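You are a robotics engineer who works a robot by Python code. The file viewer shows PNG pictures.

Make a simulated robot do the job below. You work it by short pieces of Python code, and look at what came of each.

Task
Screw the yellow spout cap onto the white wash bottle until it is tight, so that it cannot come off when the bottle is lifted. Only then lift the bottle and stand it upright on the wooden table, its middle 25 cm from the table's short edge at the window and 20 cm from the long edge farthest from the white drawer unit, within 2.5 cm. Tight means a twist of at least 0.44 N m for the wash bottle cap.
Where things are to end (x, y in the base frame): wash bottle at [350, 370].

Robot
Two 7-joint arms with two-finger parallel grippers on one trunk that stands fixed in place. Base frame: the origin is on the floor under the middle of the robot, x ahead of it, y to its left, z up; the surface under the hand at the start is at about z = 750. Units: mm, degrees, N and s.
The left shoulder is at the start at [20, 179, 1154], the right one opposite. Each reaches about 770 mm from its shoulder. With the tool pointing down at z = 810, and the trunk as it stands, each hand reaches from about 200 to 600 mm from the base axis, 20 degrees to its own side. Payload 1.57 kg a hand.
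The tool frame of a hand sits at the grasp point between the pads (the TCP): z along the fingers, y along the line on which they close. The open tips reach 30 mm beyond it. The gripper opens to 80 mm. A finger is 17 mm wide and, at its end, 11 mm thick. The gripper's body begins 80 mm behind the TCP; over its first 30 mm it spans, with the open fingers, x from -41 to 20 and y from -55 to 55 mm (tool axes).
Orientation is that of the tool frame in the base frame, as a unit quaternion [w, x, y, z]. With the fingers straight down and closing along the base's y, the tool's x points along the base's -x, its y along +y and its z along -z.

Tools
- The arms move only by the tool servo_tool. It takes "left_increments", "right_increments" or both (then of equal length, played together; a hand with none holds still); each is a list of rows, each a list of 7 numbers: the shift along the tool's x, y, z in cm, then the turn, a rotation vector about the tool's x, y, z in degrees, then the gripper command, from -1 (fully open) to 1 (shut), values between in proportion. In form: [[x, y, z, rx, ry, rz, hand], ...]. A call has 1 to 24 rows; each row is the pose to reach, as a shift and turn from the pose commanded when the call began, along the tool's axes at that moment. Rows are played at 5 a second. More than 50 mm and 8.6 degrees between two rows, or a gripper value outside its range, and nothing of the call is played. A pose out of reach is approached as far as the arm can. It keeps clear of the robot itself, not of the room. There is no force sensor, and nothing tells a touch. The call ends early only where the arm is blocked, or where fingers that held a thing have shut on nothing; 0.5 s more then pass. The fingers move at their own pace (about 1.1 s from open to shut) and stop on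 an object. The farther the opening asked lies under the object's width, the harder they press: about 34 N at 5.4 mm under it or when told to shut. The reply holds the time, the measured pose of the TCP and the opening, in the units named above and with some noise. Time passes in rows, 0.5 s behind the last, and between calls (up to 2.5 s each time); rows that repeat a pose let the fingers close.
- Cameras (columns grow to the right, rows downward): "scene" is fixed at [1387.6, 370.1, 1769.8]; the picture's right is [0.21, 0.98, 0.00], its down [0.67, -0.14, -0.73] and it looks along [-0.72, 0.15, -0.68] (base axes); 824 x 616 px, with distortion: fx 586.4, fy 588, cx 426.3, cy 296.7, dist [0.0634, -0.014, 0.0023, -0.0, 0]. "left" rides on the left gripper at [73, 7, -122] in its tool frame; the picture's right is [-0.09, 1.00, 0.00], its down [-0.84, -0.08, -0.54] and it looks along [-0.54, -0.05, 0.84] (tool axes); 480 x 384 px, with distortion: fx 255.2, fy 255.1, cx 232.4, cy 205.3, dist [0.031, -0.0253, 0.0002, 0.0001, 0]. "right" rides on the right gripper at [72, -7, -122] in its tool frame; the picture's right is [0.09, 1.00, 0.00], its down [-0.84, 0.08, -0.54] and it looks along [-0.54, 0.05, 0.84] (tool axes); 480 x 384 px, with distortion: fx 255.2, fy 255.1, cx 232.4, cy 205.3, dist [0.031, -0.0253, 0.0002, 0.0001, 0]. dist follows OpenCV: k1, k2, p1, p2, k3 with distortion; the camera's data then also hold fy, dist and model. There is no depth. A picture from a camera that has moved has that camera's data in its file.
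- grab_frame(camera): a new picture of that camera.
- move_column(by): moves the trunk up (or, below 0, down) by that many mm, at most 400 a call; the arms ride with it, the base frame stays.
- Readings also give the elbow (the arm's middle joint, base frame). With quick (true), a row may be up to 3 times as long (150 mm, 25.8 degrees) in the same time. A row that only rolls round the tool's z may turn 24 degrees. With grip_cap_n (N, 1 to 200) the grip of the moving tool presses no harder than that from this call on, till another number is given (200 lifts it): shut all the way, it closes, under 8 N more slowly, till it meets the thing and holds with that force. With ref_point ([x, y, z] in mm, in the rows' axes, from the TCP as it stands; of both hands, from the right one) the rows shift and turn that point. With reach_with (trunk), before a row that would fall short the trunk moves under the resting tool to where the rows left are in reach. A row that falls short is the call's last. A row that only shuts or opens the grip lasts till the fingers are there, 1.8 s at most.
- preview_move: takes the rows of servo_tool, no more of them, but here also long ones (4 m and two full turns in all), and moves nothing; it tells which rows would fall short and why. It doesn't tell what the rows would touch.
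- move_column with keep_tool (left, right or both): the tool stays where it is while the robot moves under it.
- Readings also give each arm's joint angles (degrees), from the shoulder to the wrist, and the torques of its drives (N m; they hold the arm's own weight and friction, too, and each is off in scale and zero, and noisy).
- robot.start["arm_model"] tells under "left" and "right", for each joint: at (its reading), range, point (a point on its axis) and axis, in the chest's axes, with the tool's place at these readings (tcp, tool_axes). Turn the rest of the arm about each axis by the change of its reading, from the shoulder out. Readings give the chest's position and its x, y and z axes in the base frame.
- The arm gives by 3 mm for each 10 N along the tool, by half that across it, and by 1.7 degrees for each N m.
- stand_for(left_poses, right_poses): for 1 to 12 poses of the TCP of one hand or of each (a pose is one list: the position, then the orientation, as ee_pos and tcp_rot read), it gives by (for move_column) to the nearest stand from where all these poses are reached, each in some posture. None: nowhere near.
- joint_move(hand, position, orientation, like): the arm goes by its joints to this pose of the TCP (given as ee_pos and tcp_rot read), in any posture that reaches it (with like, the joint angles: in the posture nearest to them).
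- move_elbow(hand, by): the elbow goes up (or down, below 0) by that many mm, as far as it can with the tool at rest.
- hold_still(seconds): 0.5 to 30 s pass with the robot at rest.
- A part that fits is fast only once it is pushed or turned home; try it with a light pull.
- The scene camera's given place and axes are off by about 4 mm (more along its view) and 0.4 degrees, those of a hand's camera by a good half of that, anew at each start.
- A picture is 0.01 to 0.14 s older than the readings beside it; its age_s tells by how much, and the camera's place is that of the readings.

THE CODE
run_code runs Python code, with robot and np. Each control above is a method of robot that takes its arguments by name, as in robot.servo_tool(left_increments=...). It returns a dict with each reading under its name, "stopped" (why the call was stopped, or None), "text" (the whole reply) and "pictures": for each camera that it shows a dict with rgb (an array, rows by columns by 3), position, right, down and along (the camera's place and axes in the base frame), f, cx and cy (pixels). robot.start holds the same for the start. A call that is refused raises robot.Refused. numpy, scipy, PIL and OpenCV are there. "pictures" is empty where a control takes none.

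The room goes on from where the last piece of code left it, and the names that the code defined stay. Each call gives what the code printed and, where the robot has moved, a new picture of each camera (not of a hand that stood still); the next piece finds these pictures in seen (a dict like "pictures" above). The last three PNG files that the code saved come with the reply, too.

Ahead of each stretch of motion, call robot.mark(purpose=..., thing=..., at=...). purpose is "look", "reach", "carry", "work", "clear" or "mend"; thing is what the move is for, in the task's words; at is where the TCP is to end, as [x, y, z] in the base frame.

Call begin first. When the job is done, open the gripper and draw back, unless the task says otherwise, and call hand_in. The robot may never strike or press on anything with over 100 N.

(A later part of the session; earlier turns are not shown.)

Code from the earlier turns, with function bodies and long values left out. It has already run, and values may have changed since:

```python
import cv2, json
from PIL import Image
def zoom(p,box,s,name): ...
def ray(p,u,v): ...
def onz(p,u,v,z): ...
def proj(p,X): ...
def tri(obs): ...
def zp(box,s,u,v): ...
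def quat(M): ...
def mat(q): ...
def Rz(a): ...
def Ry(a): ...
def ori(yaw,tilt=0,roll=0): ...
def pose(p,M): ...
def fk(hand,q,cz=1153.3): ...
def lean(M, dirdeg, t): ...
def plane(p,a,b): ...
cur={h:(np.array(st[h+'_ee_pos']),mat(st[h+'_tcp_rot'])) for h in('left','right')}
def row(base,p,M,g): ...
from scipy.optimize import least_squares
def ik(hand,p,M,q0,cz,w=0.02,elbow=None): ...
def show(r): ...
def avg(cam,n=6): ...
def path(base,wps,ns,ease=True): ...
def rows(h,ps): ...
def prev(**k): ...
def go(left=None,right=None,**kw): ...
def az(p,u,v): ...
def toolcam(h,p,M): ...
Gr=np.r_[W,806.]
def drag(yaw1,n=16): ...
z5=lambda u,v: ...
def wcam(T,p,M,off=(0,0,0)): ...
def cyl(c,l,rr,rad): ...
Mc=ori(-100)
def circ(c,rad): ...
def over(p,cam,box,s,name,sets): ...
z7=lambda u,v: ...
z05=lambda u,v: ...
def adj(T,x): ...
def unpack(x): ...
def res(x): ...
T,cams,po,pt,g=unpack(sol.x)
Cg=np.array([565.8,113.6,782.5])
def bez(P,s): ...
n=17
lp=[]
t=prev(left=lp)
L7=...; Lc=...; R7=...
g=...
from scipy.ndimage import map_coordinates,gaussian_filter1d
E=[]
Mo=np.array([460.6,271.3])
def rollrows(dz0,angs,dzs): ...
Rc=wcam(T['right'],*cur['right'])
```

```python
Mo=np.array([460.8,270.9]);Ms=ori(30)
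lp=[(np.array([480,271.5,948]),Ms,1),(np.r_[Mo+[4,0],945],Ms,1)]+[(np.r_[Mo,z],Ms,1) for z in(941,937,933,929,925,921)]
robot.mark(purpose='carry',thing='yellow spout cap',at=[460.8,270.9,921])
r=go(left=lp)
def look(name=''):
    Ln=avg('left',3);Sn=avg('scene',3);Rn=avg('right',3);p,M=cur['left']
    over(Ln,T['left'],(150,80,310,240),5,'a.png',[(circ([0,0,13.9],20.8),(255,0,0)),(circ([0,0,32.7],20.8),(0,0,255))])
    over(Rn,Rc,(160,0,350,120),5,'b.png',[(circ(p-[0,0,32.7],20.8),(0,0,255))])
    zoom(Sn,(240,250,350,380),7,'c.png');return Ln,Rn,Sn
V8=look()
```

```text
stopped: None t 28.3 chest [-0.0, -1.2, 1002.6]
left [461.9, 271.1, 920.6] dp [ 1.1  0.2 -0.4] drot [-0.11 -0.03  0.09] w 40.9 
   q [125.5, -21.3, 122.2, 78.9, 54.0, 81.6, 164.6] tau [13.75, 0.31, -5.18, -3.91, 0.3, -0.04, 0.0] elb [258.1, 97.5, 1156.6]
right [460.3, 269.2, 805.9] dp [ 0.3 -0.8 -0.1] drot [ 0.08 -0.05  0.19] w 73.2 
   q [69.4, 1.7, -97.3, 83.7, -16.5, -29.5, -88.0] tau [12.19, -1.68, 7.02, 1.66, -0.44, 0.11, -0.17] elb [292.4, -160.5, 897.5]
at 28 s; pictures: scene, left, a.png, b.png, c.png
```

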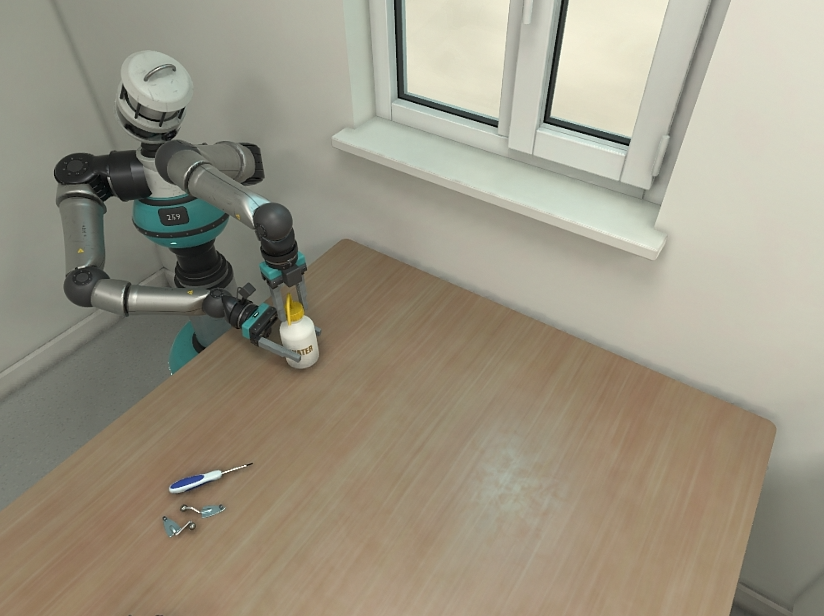

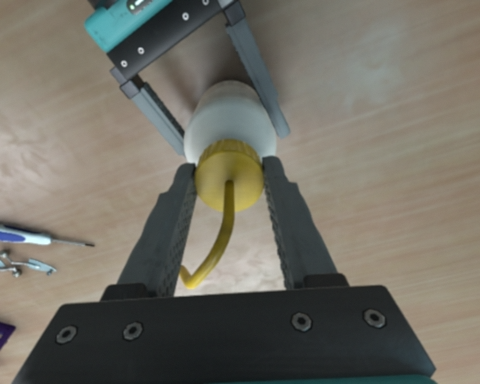

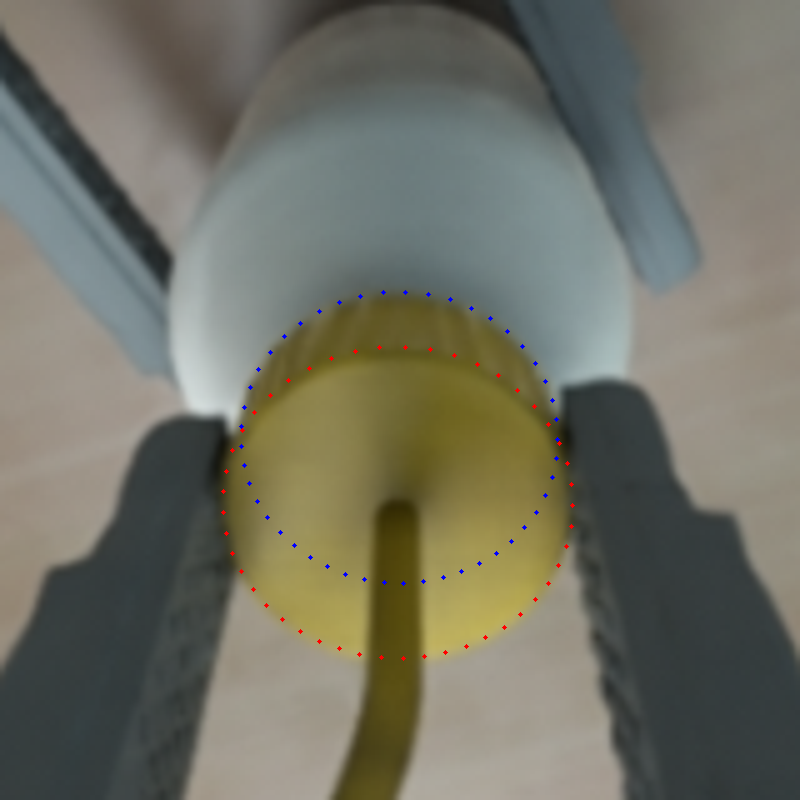

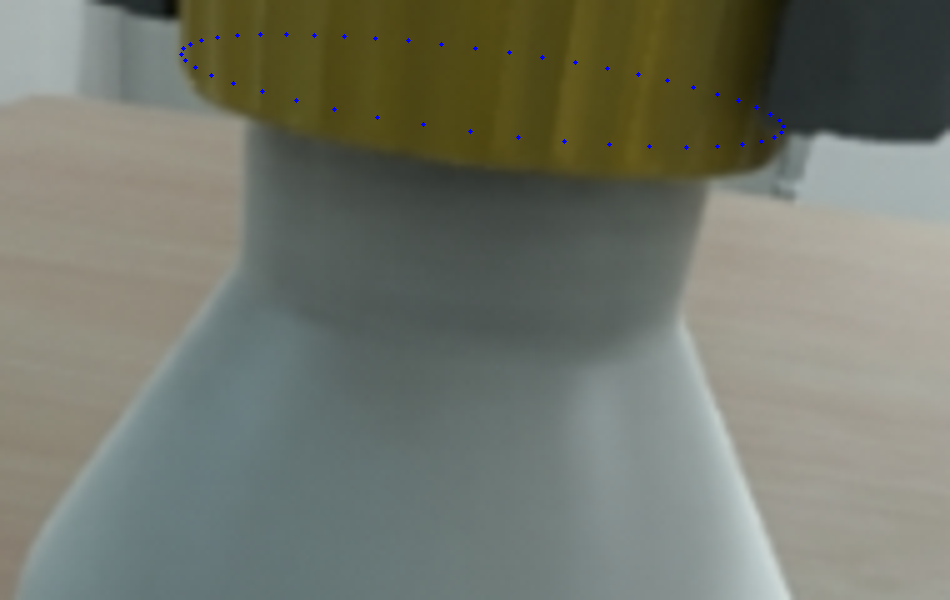

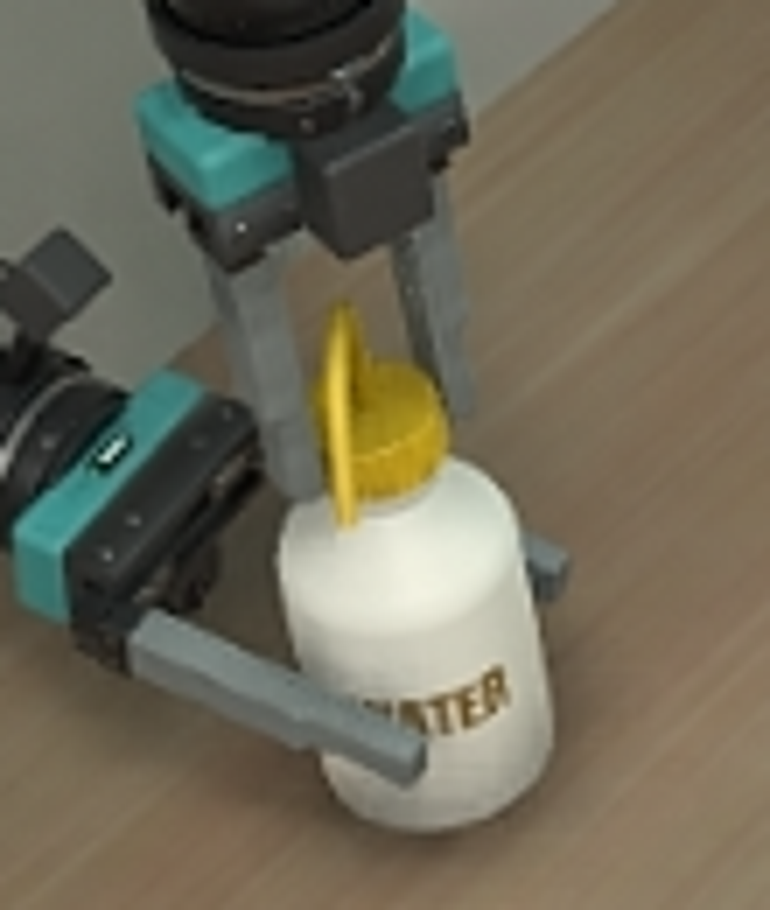

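```python
r8=r
robot.mark(purpose='work',thing='yellow spout cap',at=[460.8,270.9,917])
r=go(left=[(np.r_[Mo,z],Ms,1) for z in(919,917)])
V9=look()
def capedge(Rn):
    im=Rn['rgb'].astype(float);y=(im[:70,235:275,0]+im[:70,235:275,1])/2-im[:70,235:275,2]
    y=(y/(im[:70,235:275].sum(2)/3)).mean(1);t=(y[:8].mean()+y[-5:].mean())/2
    k=np.argmax(y<t);v=k-1+(y[k-1]-t)/(y[k-1]-y[k])
    o,dd=ray(Rc,254.5,v);return round(v,2),round(o[2]+dd[2]*(np.linalg.norm(Mo-o[:2])-20.8)/np.hypot(dd[0],dd[1]),2)
print(capedge(V8[1]),capedge(V9[1]))
for x in(r8,r):print(fk('left',x['left_joint angles'],1003)[0])
```

```text
stopped: None t 28.9 chest [-0.3, -1.4, 1002.7]
left [461.5, 271.0, 920.5] dp [0.7 0.1 3.5] drot [-0.05 -0.25  0.09] w 40.9 
   q [125.5, -21.4, 122.2, 79.2, 54.2, 81.4, 164.3] tau [11.48, 0.83, -3.94, -2.4, 0.24, -0.26, -0.09] elb [257.0, 91.6, 1157.3]
right [460.3, 269.2, 805.8] dp [ 0.3 -0.8 -0.2] drot [-0.05  0.13  0.02] w 73.2 
   q [69.2, 1.7, -97.2, 83.6, -16.9, -29.4, -88.0] tau [12.35, -2.3, 7.37, 1.92, -0.4, 0.05, -0.1] elb [292.4, -160.5, 897.5]
(np.float64(32.46), np.float64(886.74)) (np.float64(32.68), np.float64(886.68))
[461.38996875 270.66883125 920.42537942]
[461.20958544 270.59069052 919.68081898]
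at 29 s; pictures: scene, a.png, b.png, c.png
```

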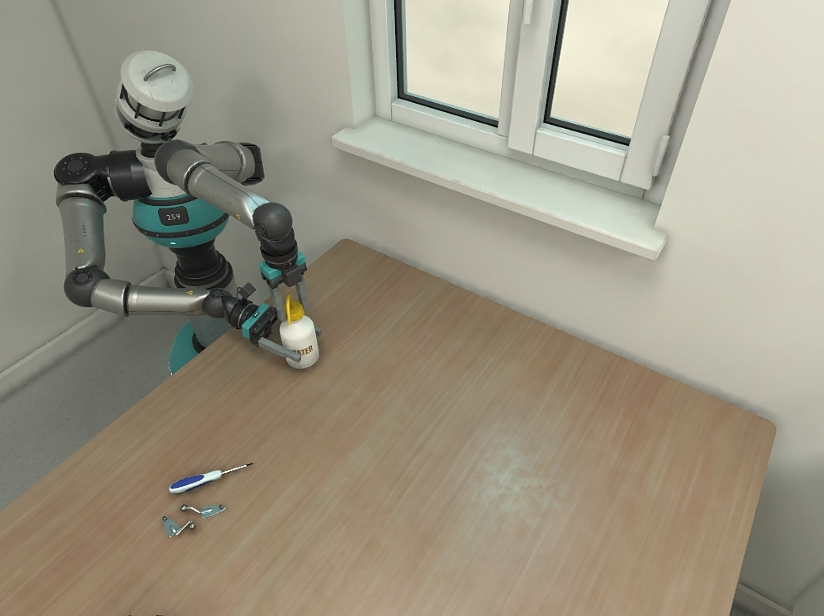

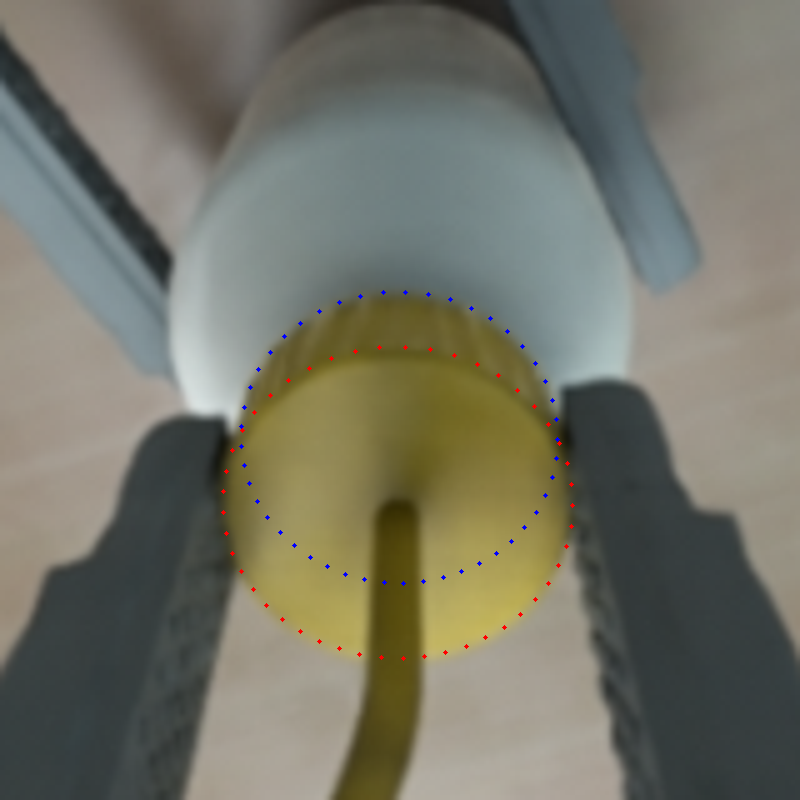

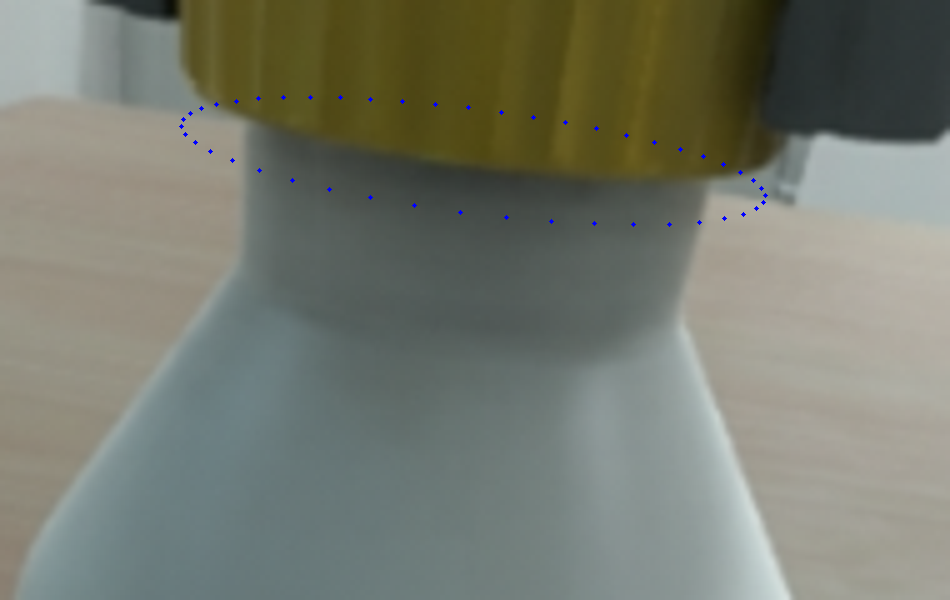

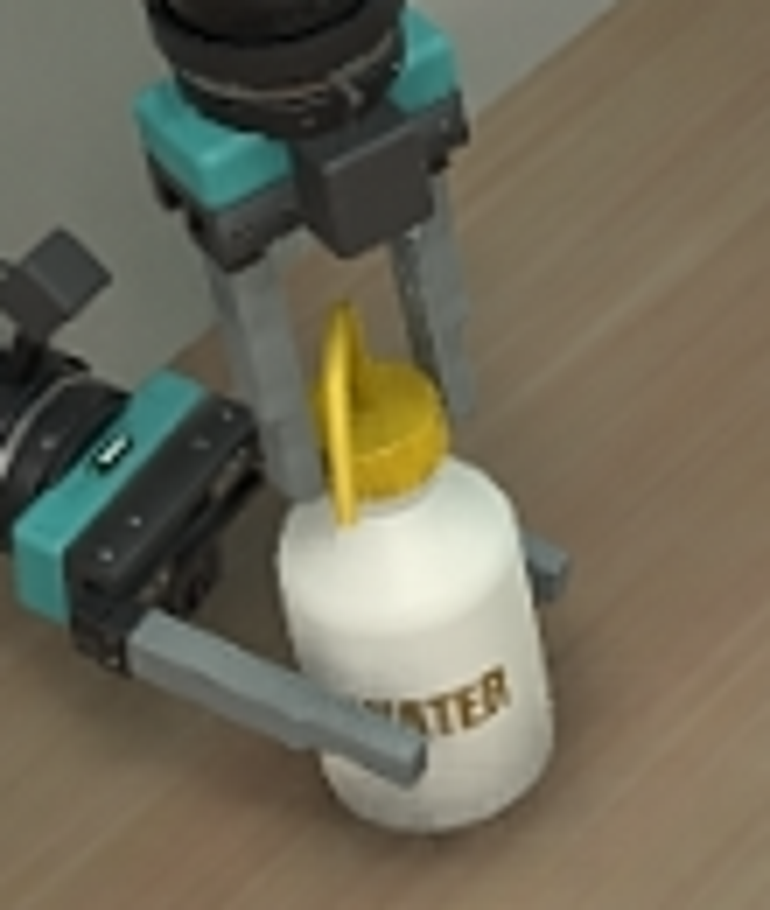

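```python
yaw=30.
def turn(deg,n,dz=0):
    global yaw,r
    p=cur['left'][0]
    lp=[(p+[0,0,-dz*i/n],ori(yaw-deg*i/n),1) for i in range(1,n+1)]
    r=go(left=lp);yaw-=deg;print('turned',30-yaw)
robot.mark(purpose='work',thing='yellow spout cap',at=[460.8,270.9,916.2])
try: turn(178,11,0.8)
except robot.Refused as e:
    print(e);turn(178,11,0)
V10=look();print(capedge(V10[1]))
```

```text
stopped: None t 31.6 chest [-0.1, -1.2, 1002.6]
left [460.6, 271.3, 919.0] dp [-0.2  0.4  2.8] drot [ 0.    0.   -0.41] w 40.9 
   q [134.2, -13.9, 139.4, 79.1, 38.6, 72.7, -4.8] tau [12.13, 0.03, -2.58, -3.58, 0.21, 0.16, -0.07] elb [240.8, 124.3, 1186.8]
right [460.2, 269.2, 805.8] dp [ 0.2 -0.8 -0.2] drot [-0.05  0.13  0.02] w 73.2 
   q [69.2, 1.8, -97.2, 83.7, -17.0, -29.5, -88.0] tau [12.67, -1.94, 7.7, 2.64, -0.42, 0.21, -0.12] elb [293.0, -158.7, 899.6]
turned 178.0
(np.float64(40.64), np.float64(884.73))
at 32 s; pictures: scene, left, a.png, b.png, c.png
```

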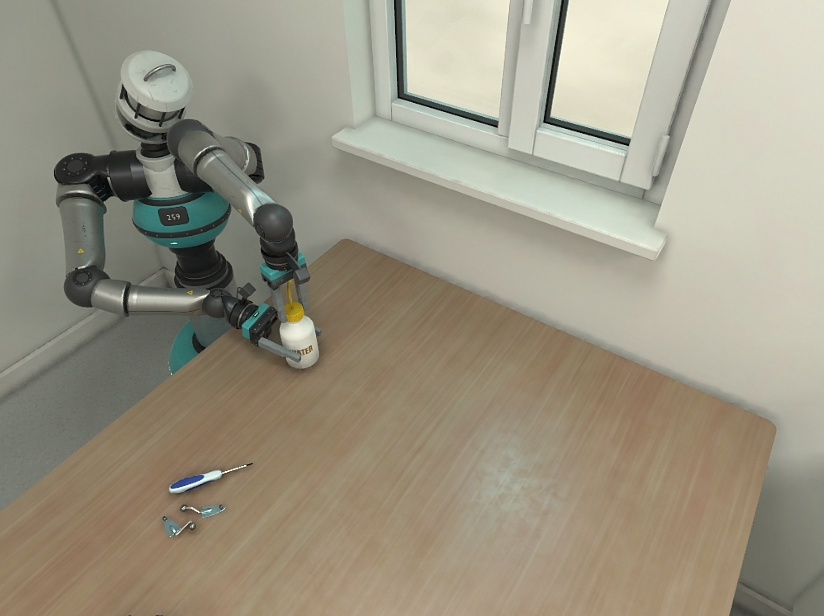

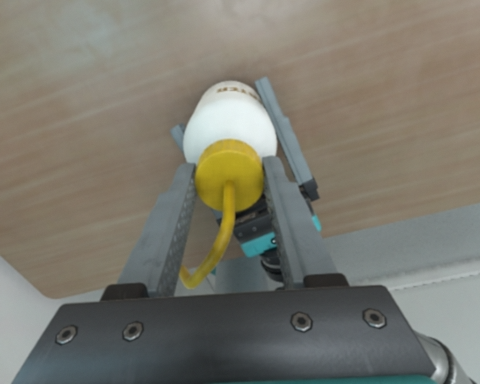

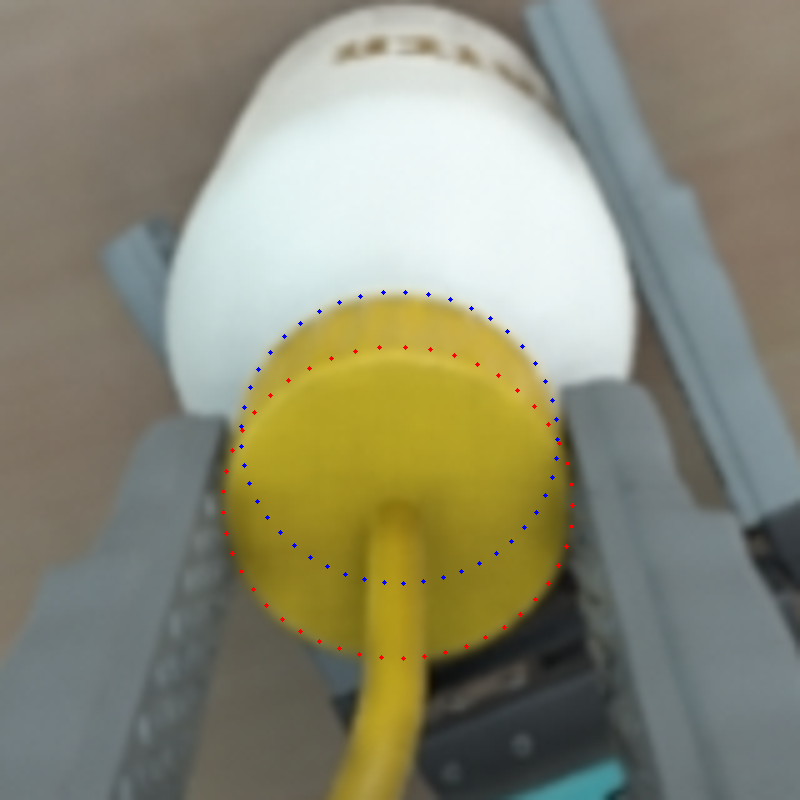

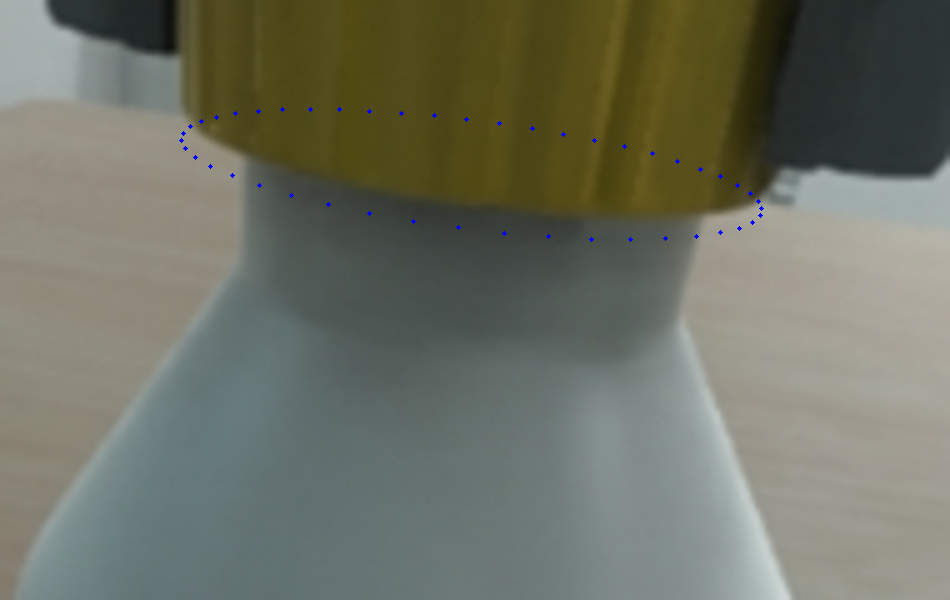

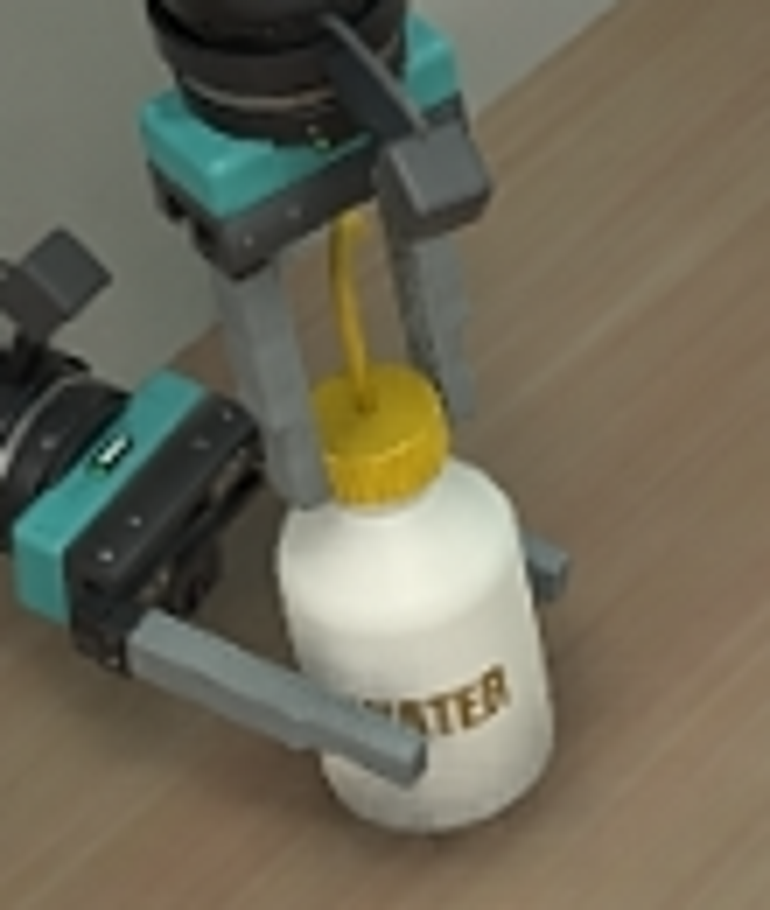

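```python
robot.mark(purpose='work',thing='yellow spout cap',at=[460.8,270.9,915.7])
turn(92,6,0.5)
V11=look();print(capedge(V11[1]))
```

```text
stopped: None t 33.2 chest [-1.3, -0.5, 1004.0]
left [461.9, 272.0, 917.3] dp [1.1 1.1 1.6] drot [ 0.    0.   -1.75] w 40.9 
   q [134.7, -13.1, 141.1, 79.1, 36.9, 71.7, -94.3] tau [11.87, -0.32, -2.41, -3.81, -0.25, -0.15, -0.82] elb [242.1, 132.0, 1192.5]
right [460.7, 269.0, 805.9] dp [ 0.7 -1.  -0.1] drot [-1.31  0.06  0.17] w 73.2 
   q [69.0, 1.3, -97.3, 83.9, -16.6, -31.6, -88.2] tau [12.35, -2.49, 7.46, 2.68, -0.58, 0.93, -0.17] elb [290.7, -160.0, 897.6]
turned 270.0
(np.float64(47.99), np.float64(882.85))
at 33 s; pictures: scene, left, a.png, b.png, c.png
```

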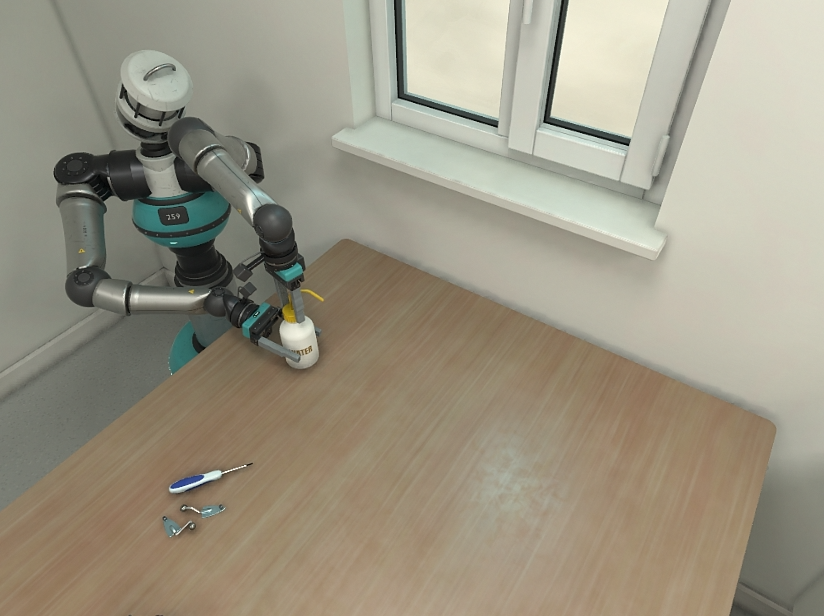

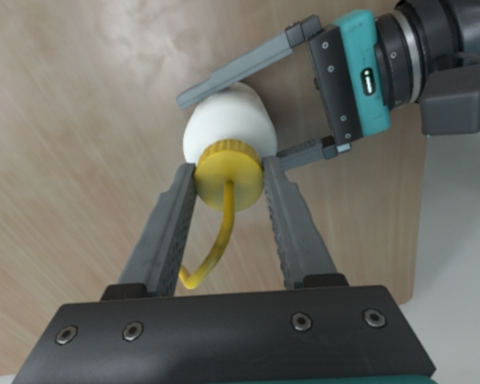

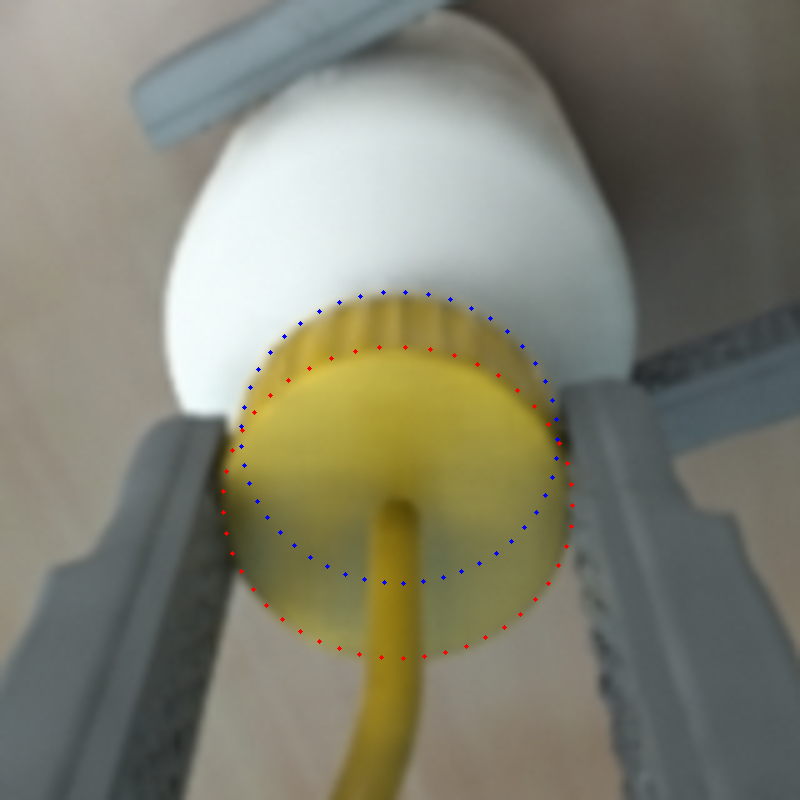

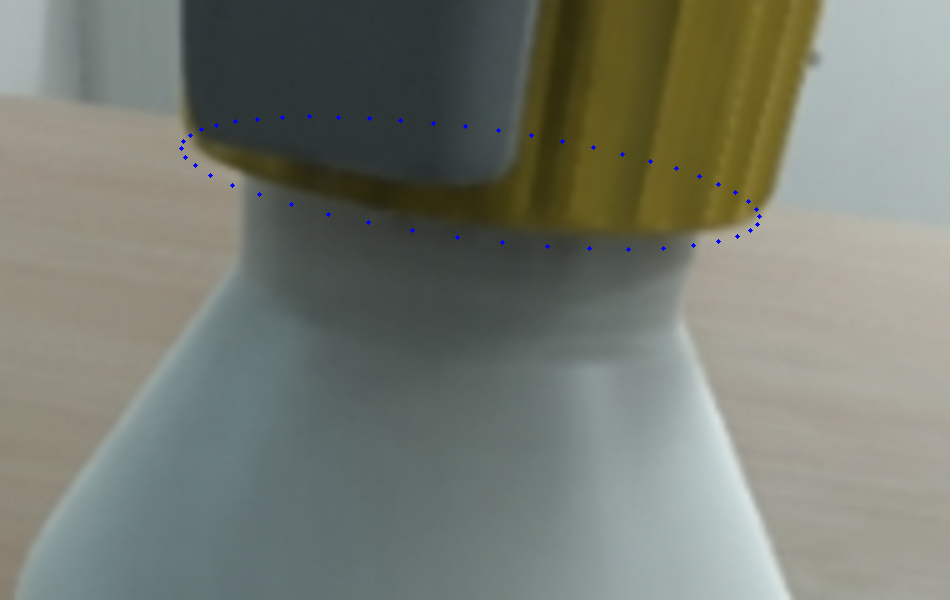

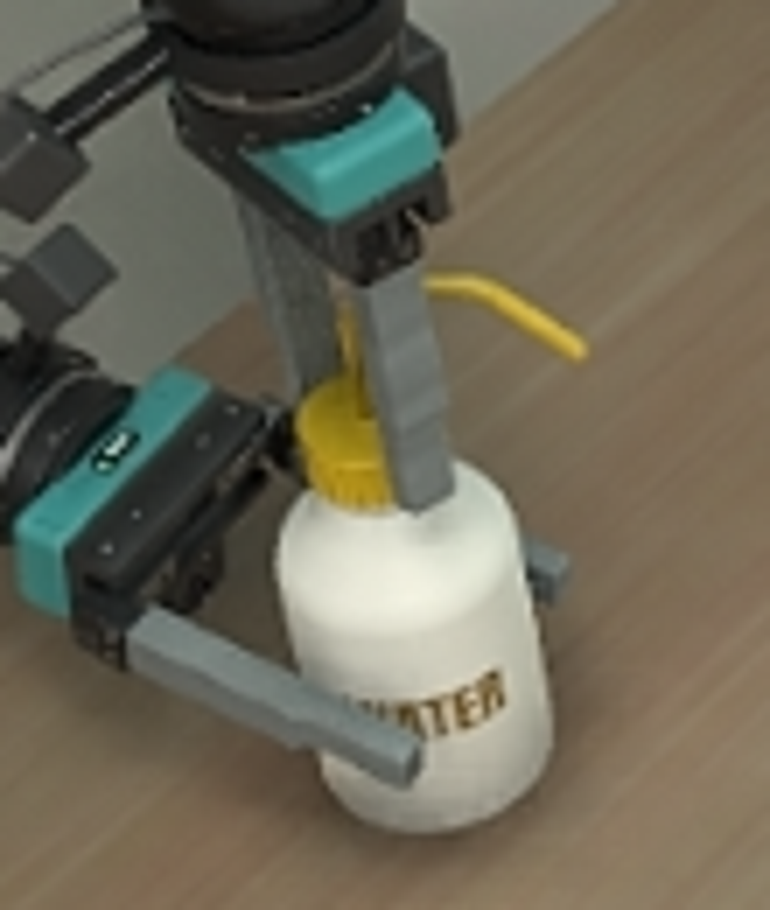

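```python
robot.mark(purpose='work',thing='yellow spout cap',at=[460.8,270.9,921.5])
M=cur['left'][1]
r=go(left=[(np.r_[Mo,z],M,1) for z in(918.5,921.5)])
V12=look();print(capedge(V11[1]),capedge(V12[1]))
a=np.hstack([V11[1]['rgb'][0:100,190:320],V12[1]['rgb'][0:100,190:320]]);Image.fromarray(a).resize((1300,500),Image.BICUBIC).save('b.png')
```

```text
stopped: None t 33.9 chest [-1.0, -0.3, 1003.9]
left [461.0, 271.0, 918.4] dp [ 0.2  0.1 -3.1] drot [-0.06 -0.1  -1.18] w 40.9 
   q [134.9, -13.1, 141.2, 79.0, 36.6, 71.8, -94.6] tau [15.93, -0.14, -3.75, -6.11, -0.24, 0.26, -0.86] elb [240.8, 130.3, 1194.0]
right [460.9, 269.5, 807.8] dp [ 0.9 -0.5  1.8] drot [-1.19  0.02  0.27] w 73.2 
   q [69.2, 1.3, -97.3, 84.1, -16.4, -31.6, -88.2] tau [11.55, -1.75, 5.52, 2.34, -0.14, 0.75, -0.27] elb [290.9, -157.2, 896.0]
(np.float64(47.99), np.float64(882.85)) (np.float64(47.42), np.float64(883.0))
at 34 s; pictures: scene, a.png, c.png, b.png
```

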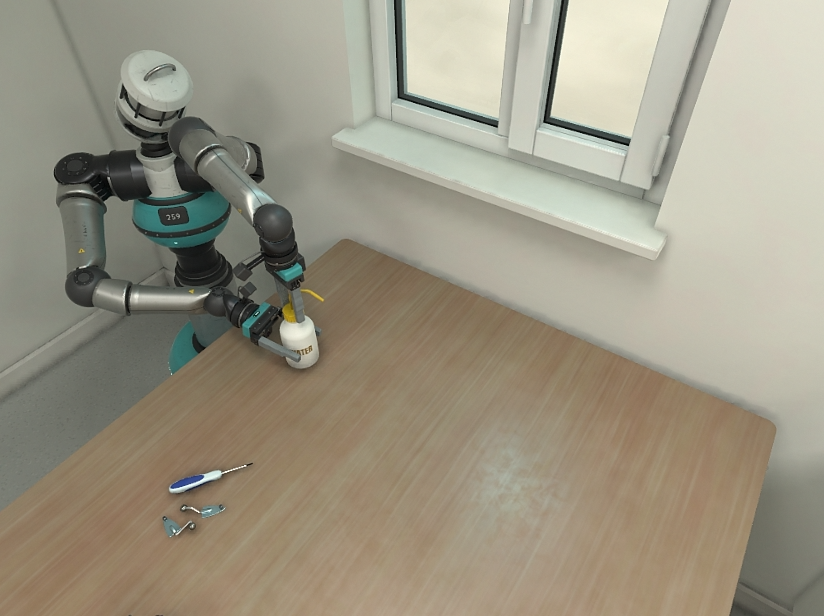

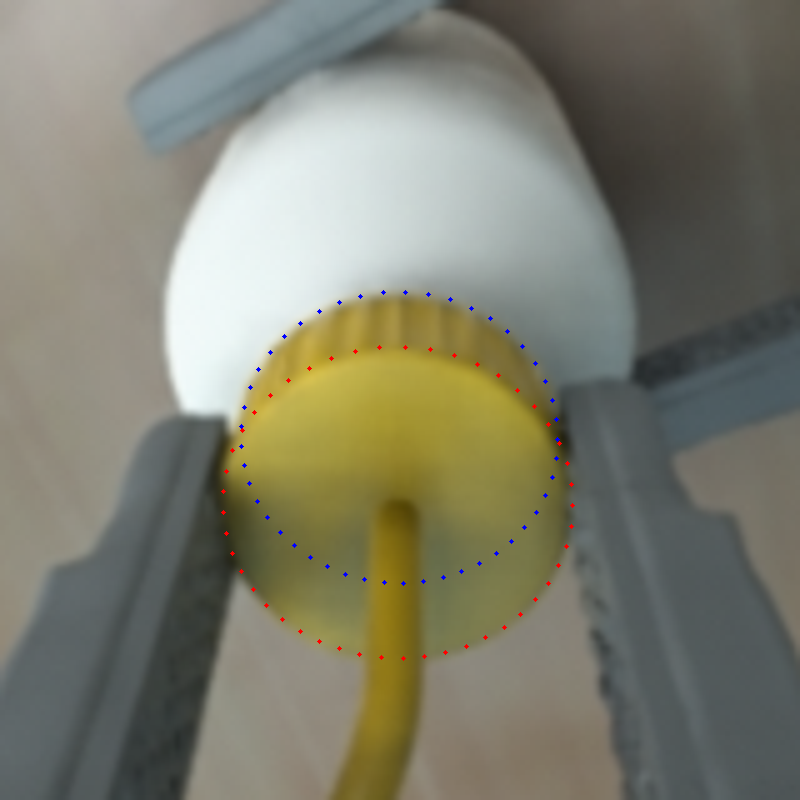

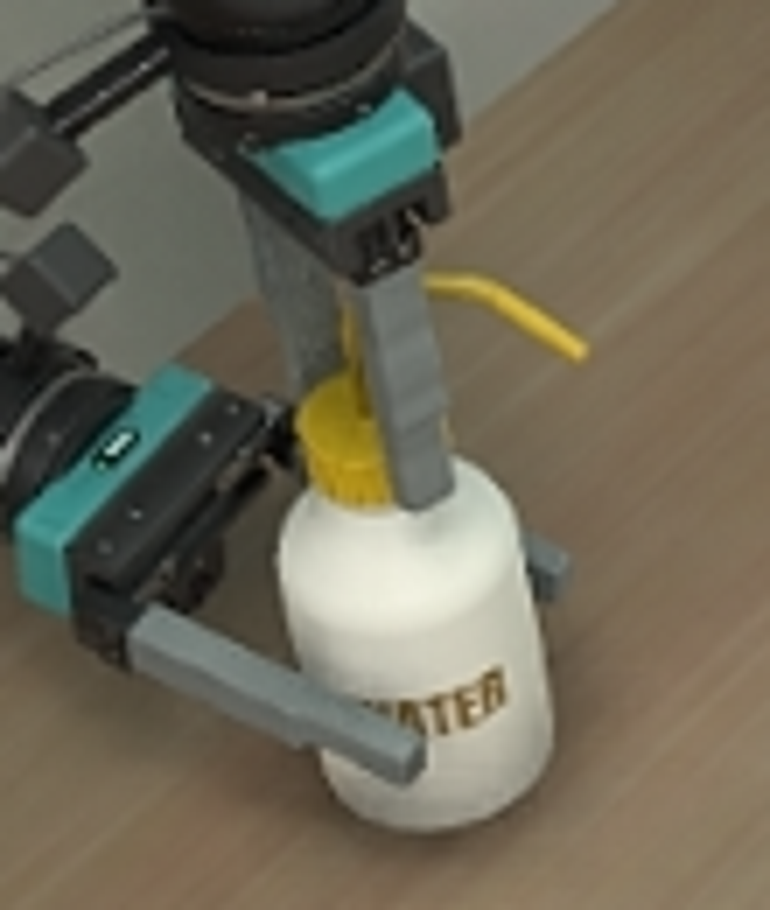

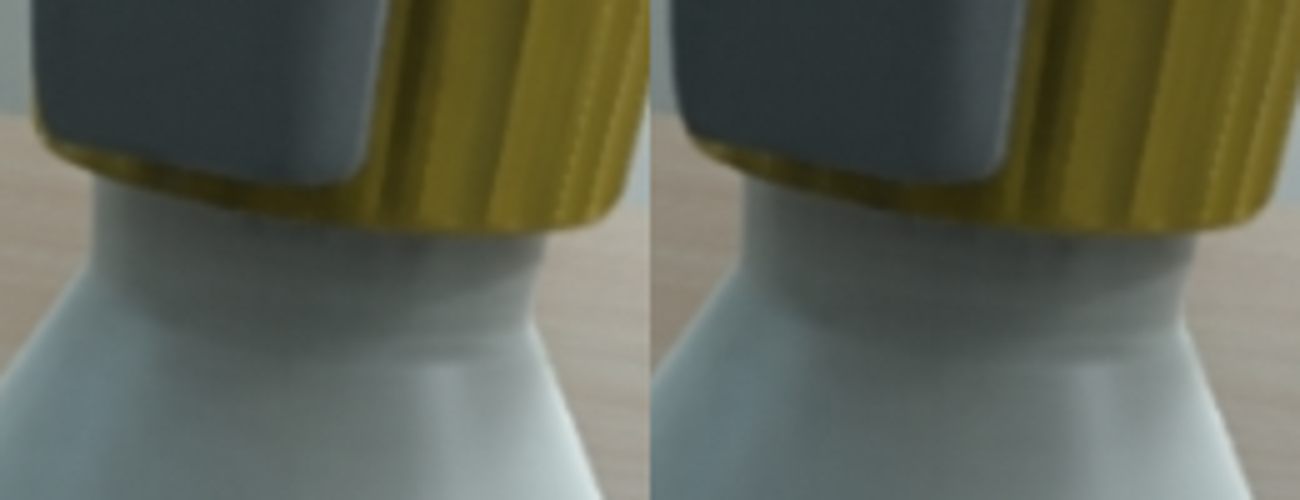

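```python
p,M=cur['left']
lp=[(p,M,-1)]+[(bez([p,p+[10,-17,50],[520,140,1010]],s),M,-1) for s in(.15,.35,.57,.78,.93,1)]
t=prev(left=lp);print(t)
if 'short' not in t:
    robot.mark(purpose='clear',thing='yellow spout cap',at=[520,140,1010])
    r=go(left=lp)
Sc=cams['S']
def dist_line(a,b,P):
    a=onz(Sc,*a,750)[:2];b=onz(Sc,*b,750)[:2];u=(b-a)/np.linalg.norm(b-a);v=np.array(P)-a;return abs(u[0]*v[1]-u[1]*v[0])
eS=(zp((320,100),2.6,90,366),zp((320,100),2.6,620,597));eL=(zp((320,100),2.6,50,368),(0,511))
print(dist_line(*eS,[350,370]),dist_line(*eL,[350,370]))
Ge=np.array([349.5,369.3,805.3]);n=18;rp=[]
for i in range(1,n+1):
    s=i/n;se=0.15*s+0.85*(0.5-0.5*np.cos(np.pi*s))
    P=bez([Gr,Gr+[0,0,75],Gr+[0,0,80],Ge+[0,0,80],Ge+[0,0,60],Ge],se)
    f=np.linalg.norm((P-Gr)[:2])/np.linalg.norm((Ge-Gr)[:2])
    rp.append((P,ori(55+13*f,80,180),1))
print(np.array([x[0] for x in rp]).round());print(prev(right=rp+[(Ge-120*rp[-1][1][:,2],rp[-1][1],-1)]))
```

```text
every row is in reach
stopped: None t 36.4 chest [-1.2, -0.4, 1003.8]
left [519.9, 139.8, 1010.6] dp [-0.1 -0.2  0.6] drot [-0.07 -0.35 -0.16] w 79.9 
   q [126.4, -17.8, 134.5, 38.9, 45.1, 99.7, -70.8] tau [14.82, 1.9, -2.91, -3.33, 0.11, 0.01, -0.06] elb [258.7, 109.6, 1158.5]
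right [460.3, 269.9, 806.2] dp [ 0.3 -0.1  0.2] drot [ 0.06  0.02 -0.02] w 73.2 
   q [69.2, 1.7, -97.3, 83.6, -16.8, -29.4, -88.0] tau [13.03, -1.09, 7.3, 2.09, -0.35, -0.16, -0.1] elb [291.5, -159.7, 898.8]
255.76690035388197 197.92184735498216
[[460. 270. 811.]
 [460. 270. 821.]
 [459. 270. 832.]
 [458. 272. 845.]
 [454. 275. 856.]
 [447. 282. 866.]
 [436. 292. 873.]
 [421. 305. 876.]
 [405. 320. 877.]
 [388. 335. 874.]
 [373. 348. 868.]
 [362. 358. 860.]
 [355. 364. 850.]
 [352. 367. 839.]
 [350. 369. 827.]
 [350. 369. 817.]
 [350. 369. 810.]
 [350. 369. 805.]]
every row is in reach
at 36 s; pictures: scene, left
```

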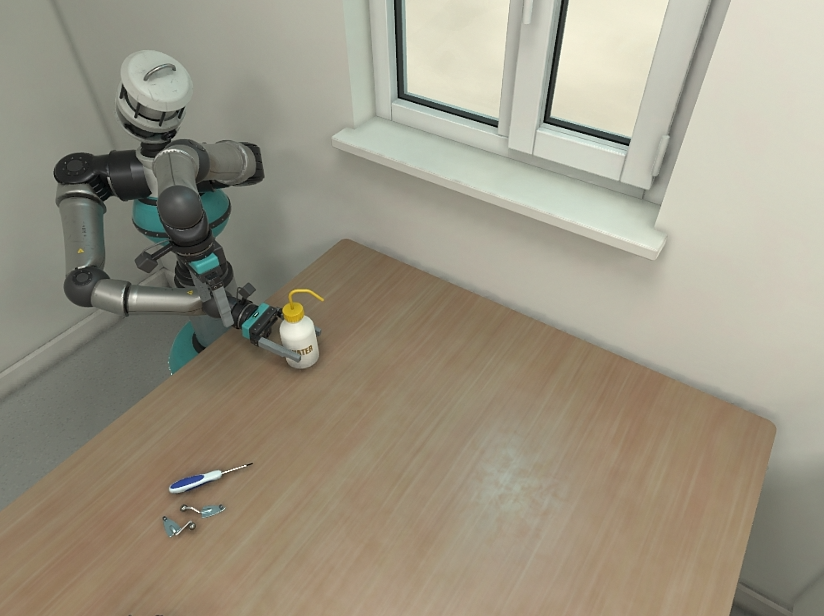

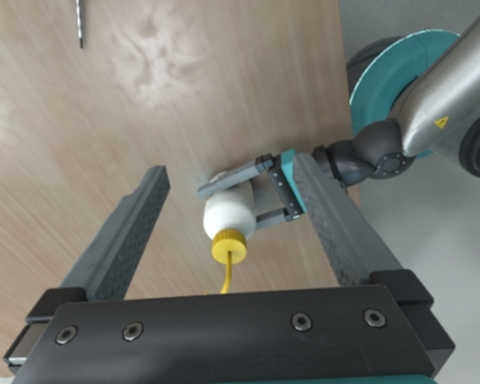

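```python
robot.mark(purpose='carry',thing='white wash bottle',at=[float(x) for x in Ge])
r=go(right=rp)
R13=avg('right',3);S13=avg('scene',3)
a=np.hstack([V12[1]['rgb'][0:300,140:340],R13['rgb'][0:300,140:340]]);Image.fromarray(a).resize((1200,900),Image.BICUBIC).save('a.png')
over(S13,Sc,(290,240,400,350),8,'b.png',[(circ([350,370,752],36),(255,0,0)),(circ([350,370,903],20.8),(0,0,255))])
```

```text
stopped: None t 40.3 chest [-1.1, -0.4, 1003.8]
left [520.2, 140.2, 1010.5] dp [0.2 0.2 0.5] drot [-0.17 -0.3  -0.16] w 79.9 
   q [126.4, -17.8, 134.6, 39.0, 45.1, 99.6, -70.9] tau [14.63, 2.26, -2.84, -3.29, 0.01, 0.07, -0.04] elb [258.7, 109.6, 1158.5]
right [348.7, 369.0, 806.6] dp [-0.8 -0.3  1.3] drot [0.13 0.17 0.06] w 73.2 
   q [67.7, -12.7, -100.9, 80.2, -16.4, -28.4, -89.5] tau [11.28, -2.83, 7.1, 2.03, -0.19, -0.19, -0.1] elb [274.4, -85.4, 894.2]
at 40 s; pictures: scene, right, a.png, b.png
```

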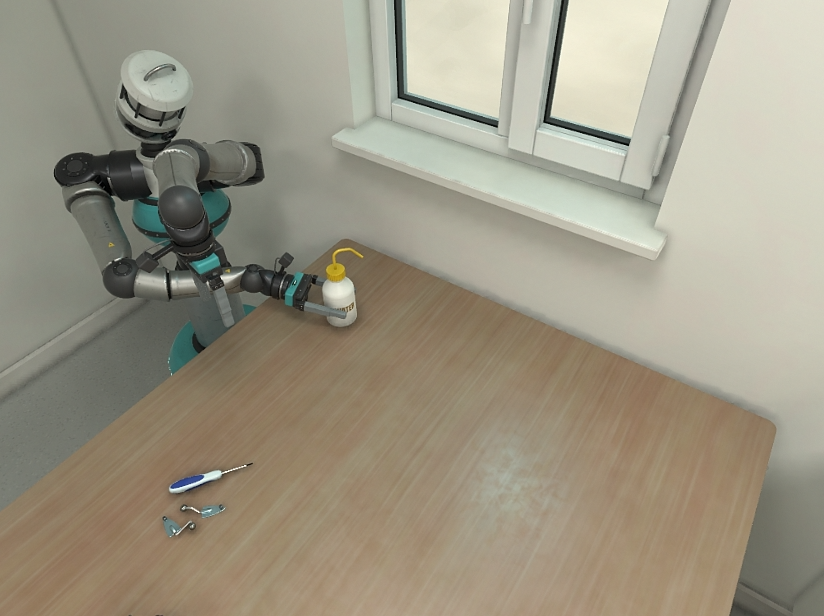

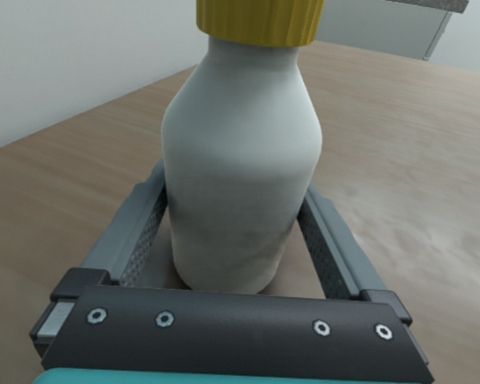

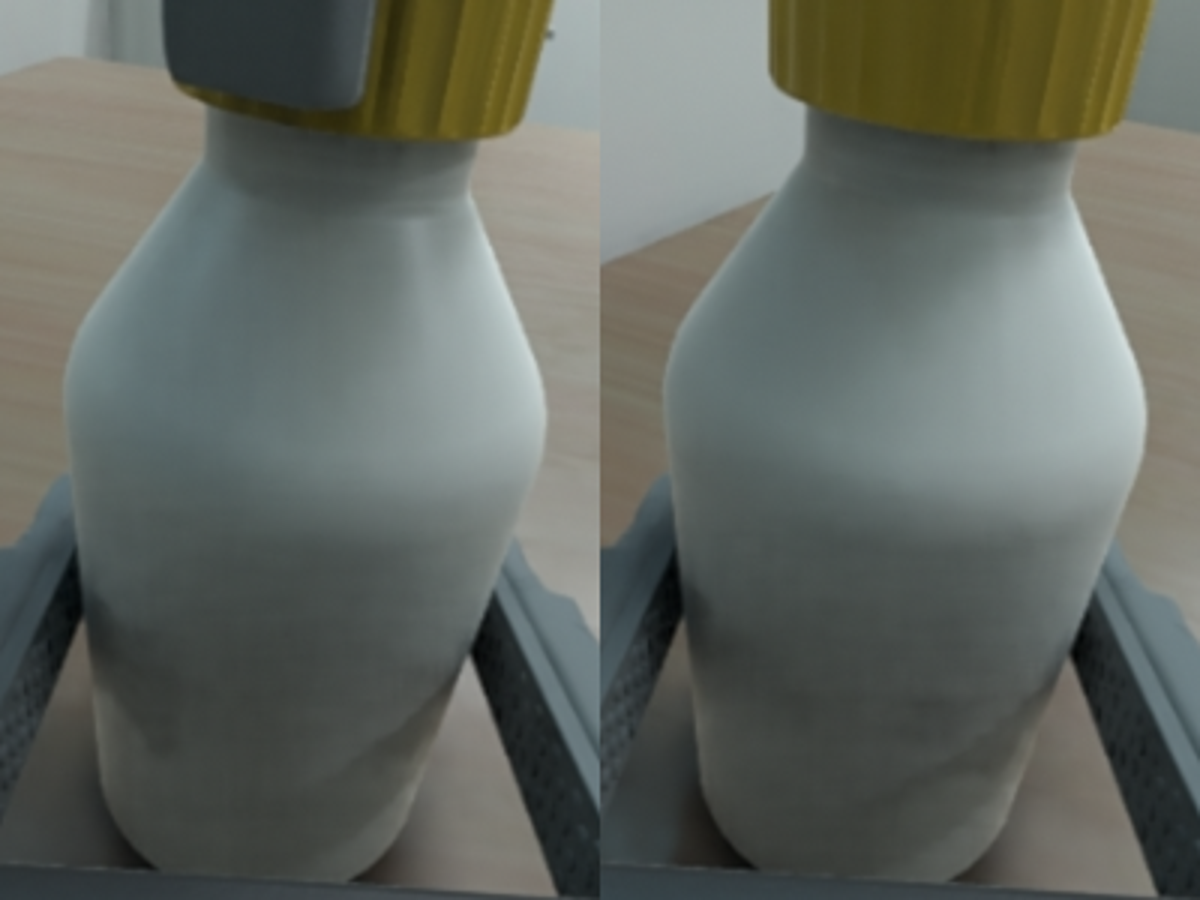

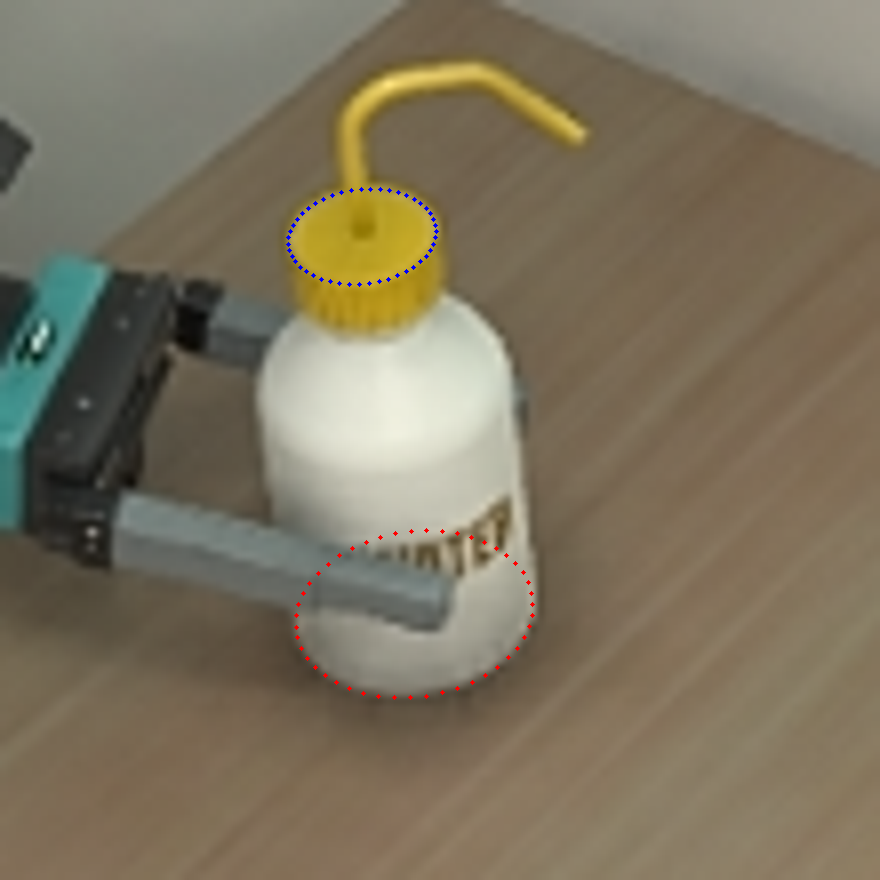

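```python
p,M=cur['right']
rp=[(p,M,-1)]+[(p-s*M[:,2],M,-1) for s in(8,20,36,58,85,112,132,140)]
t=prev(right=rp);print(t)
if 'short' not in t:
    robot.mark(purpose='clear',thing='white wash bottle',at=[float(x) for x in rp[-1][0]])
    r=go(right=rp)
    S14=avg('scene',3);R14=avg('right',3)
    over(S14,Sc,(290,240,400,350),8,'b.png',[(circ([350,370,752],36),(255,0,0)),(circ([350,370,903],20.8),(0,0,255))])
    over(R14,wcam(T['right'],*cur['right']),(130,0,340,220),4,'a.png',[(circ([350,370,752],36),(255,0,0)),(circ([350,370,903],20.8),(0,0,255))])
```

```text
every row is in reach
stopped: None t 42.7 chest [-1.1, -0.5, 1003.8]
left [520.2, 140.0, 1010.5] dp [0.2 0.  0.5] drot [-0.06 -0.1  -0.16] w 79.9 
   q [126.4, -17.8, 134.6, 39.0, 45.1, 99.6, -70.9] tau [14.7, 1.96, -2.88, -3.45, 0.01, 0.12, -0.02] elb [258.7, 109.6, 1158.5]
right [298.6, 241.9, 829.3] dp [ 0.7  0.4 -0.3] drot [-0.06  0.01 -0.01] w 80.1 
   q [71.1, 10.9, -103.9, 118.9, -16.2, -43.5, -92.4] tau [10.6, -0.88, 6.85, 1.87, -0.51, 0.01, -0.1] elb [293.8, -207.7, 902.0]
at 43 s; pictures: scene, right, b.png, a.png
```

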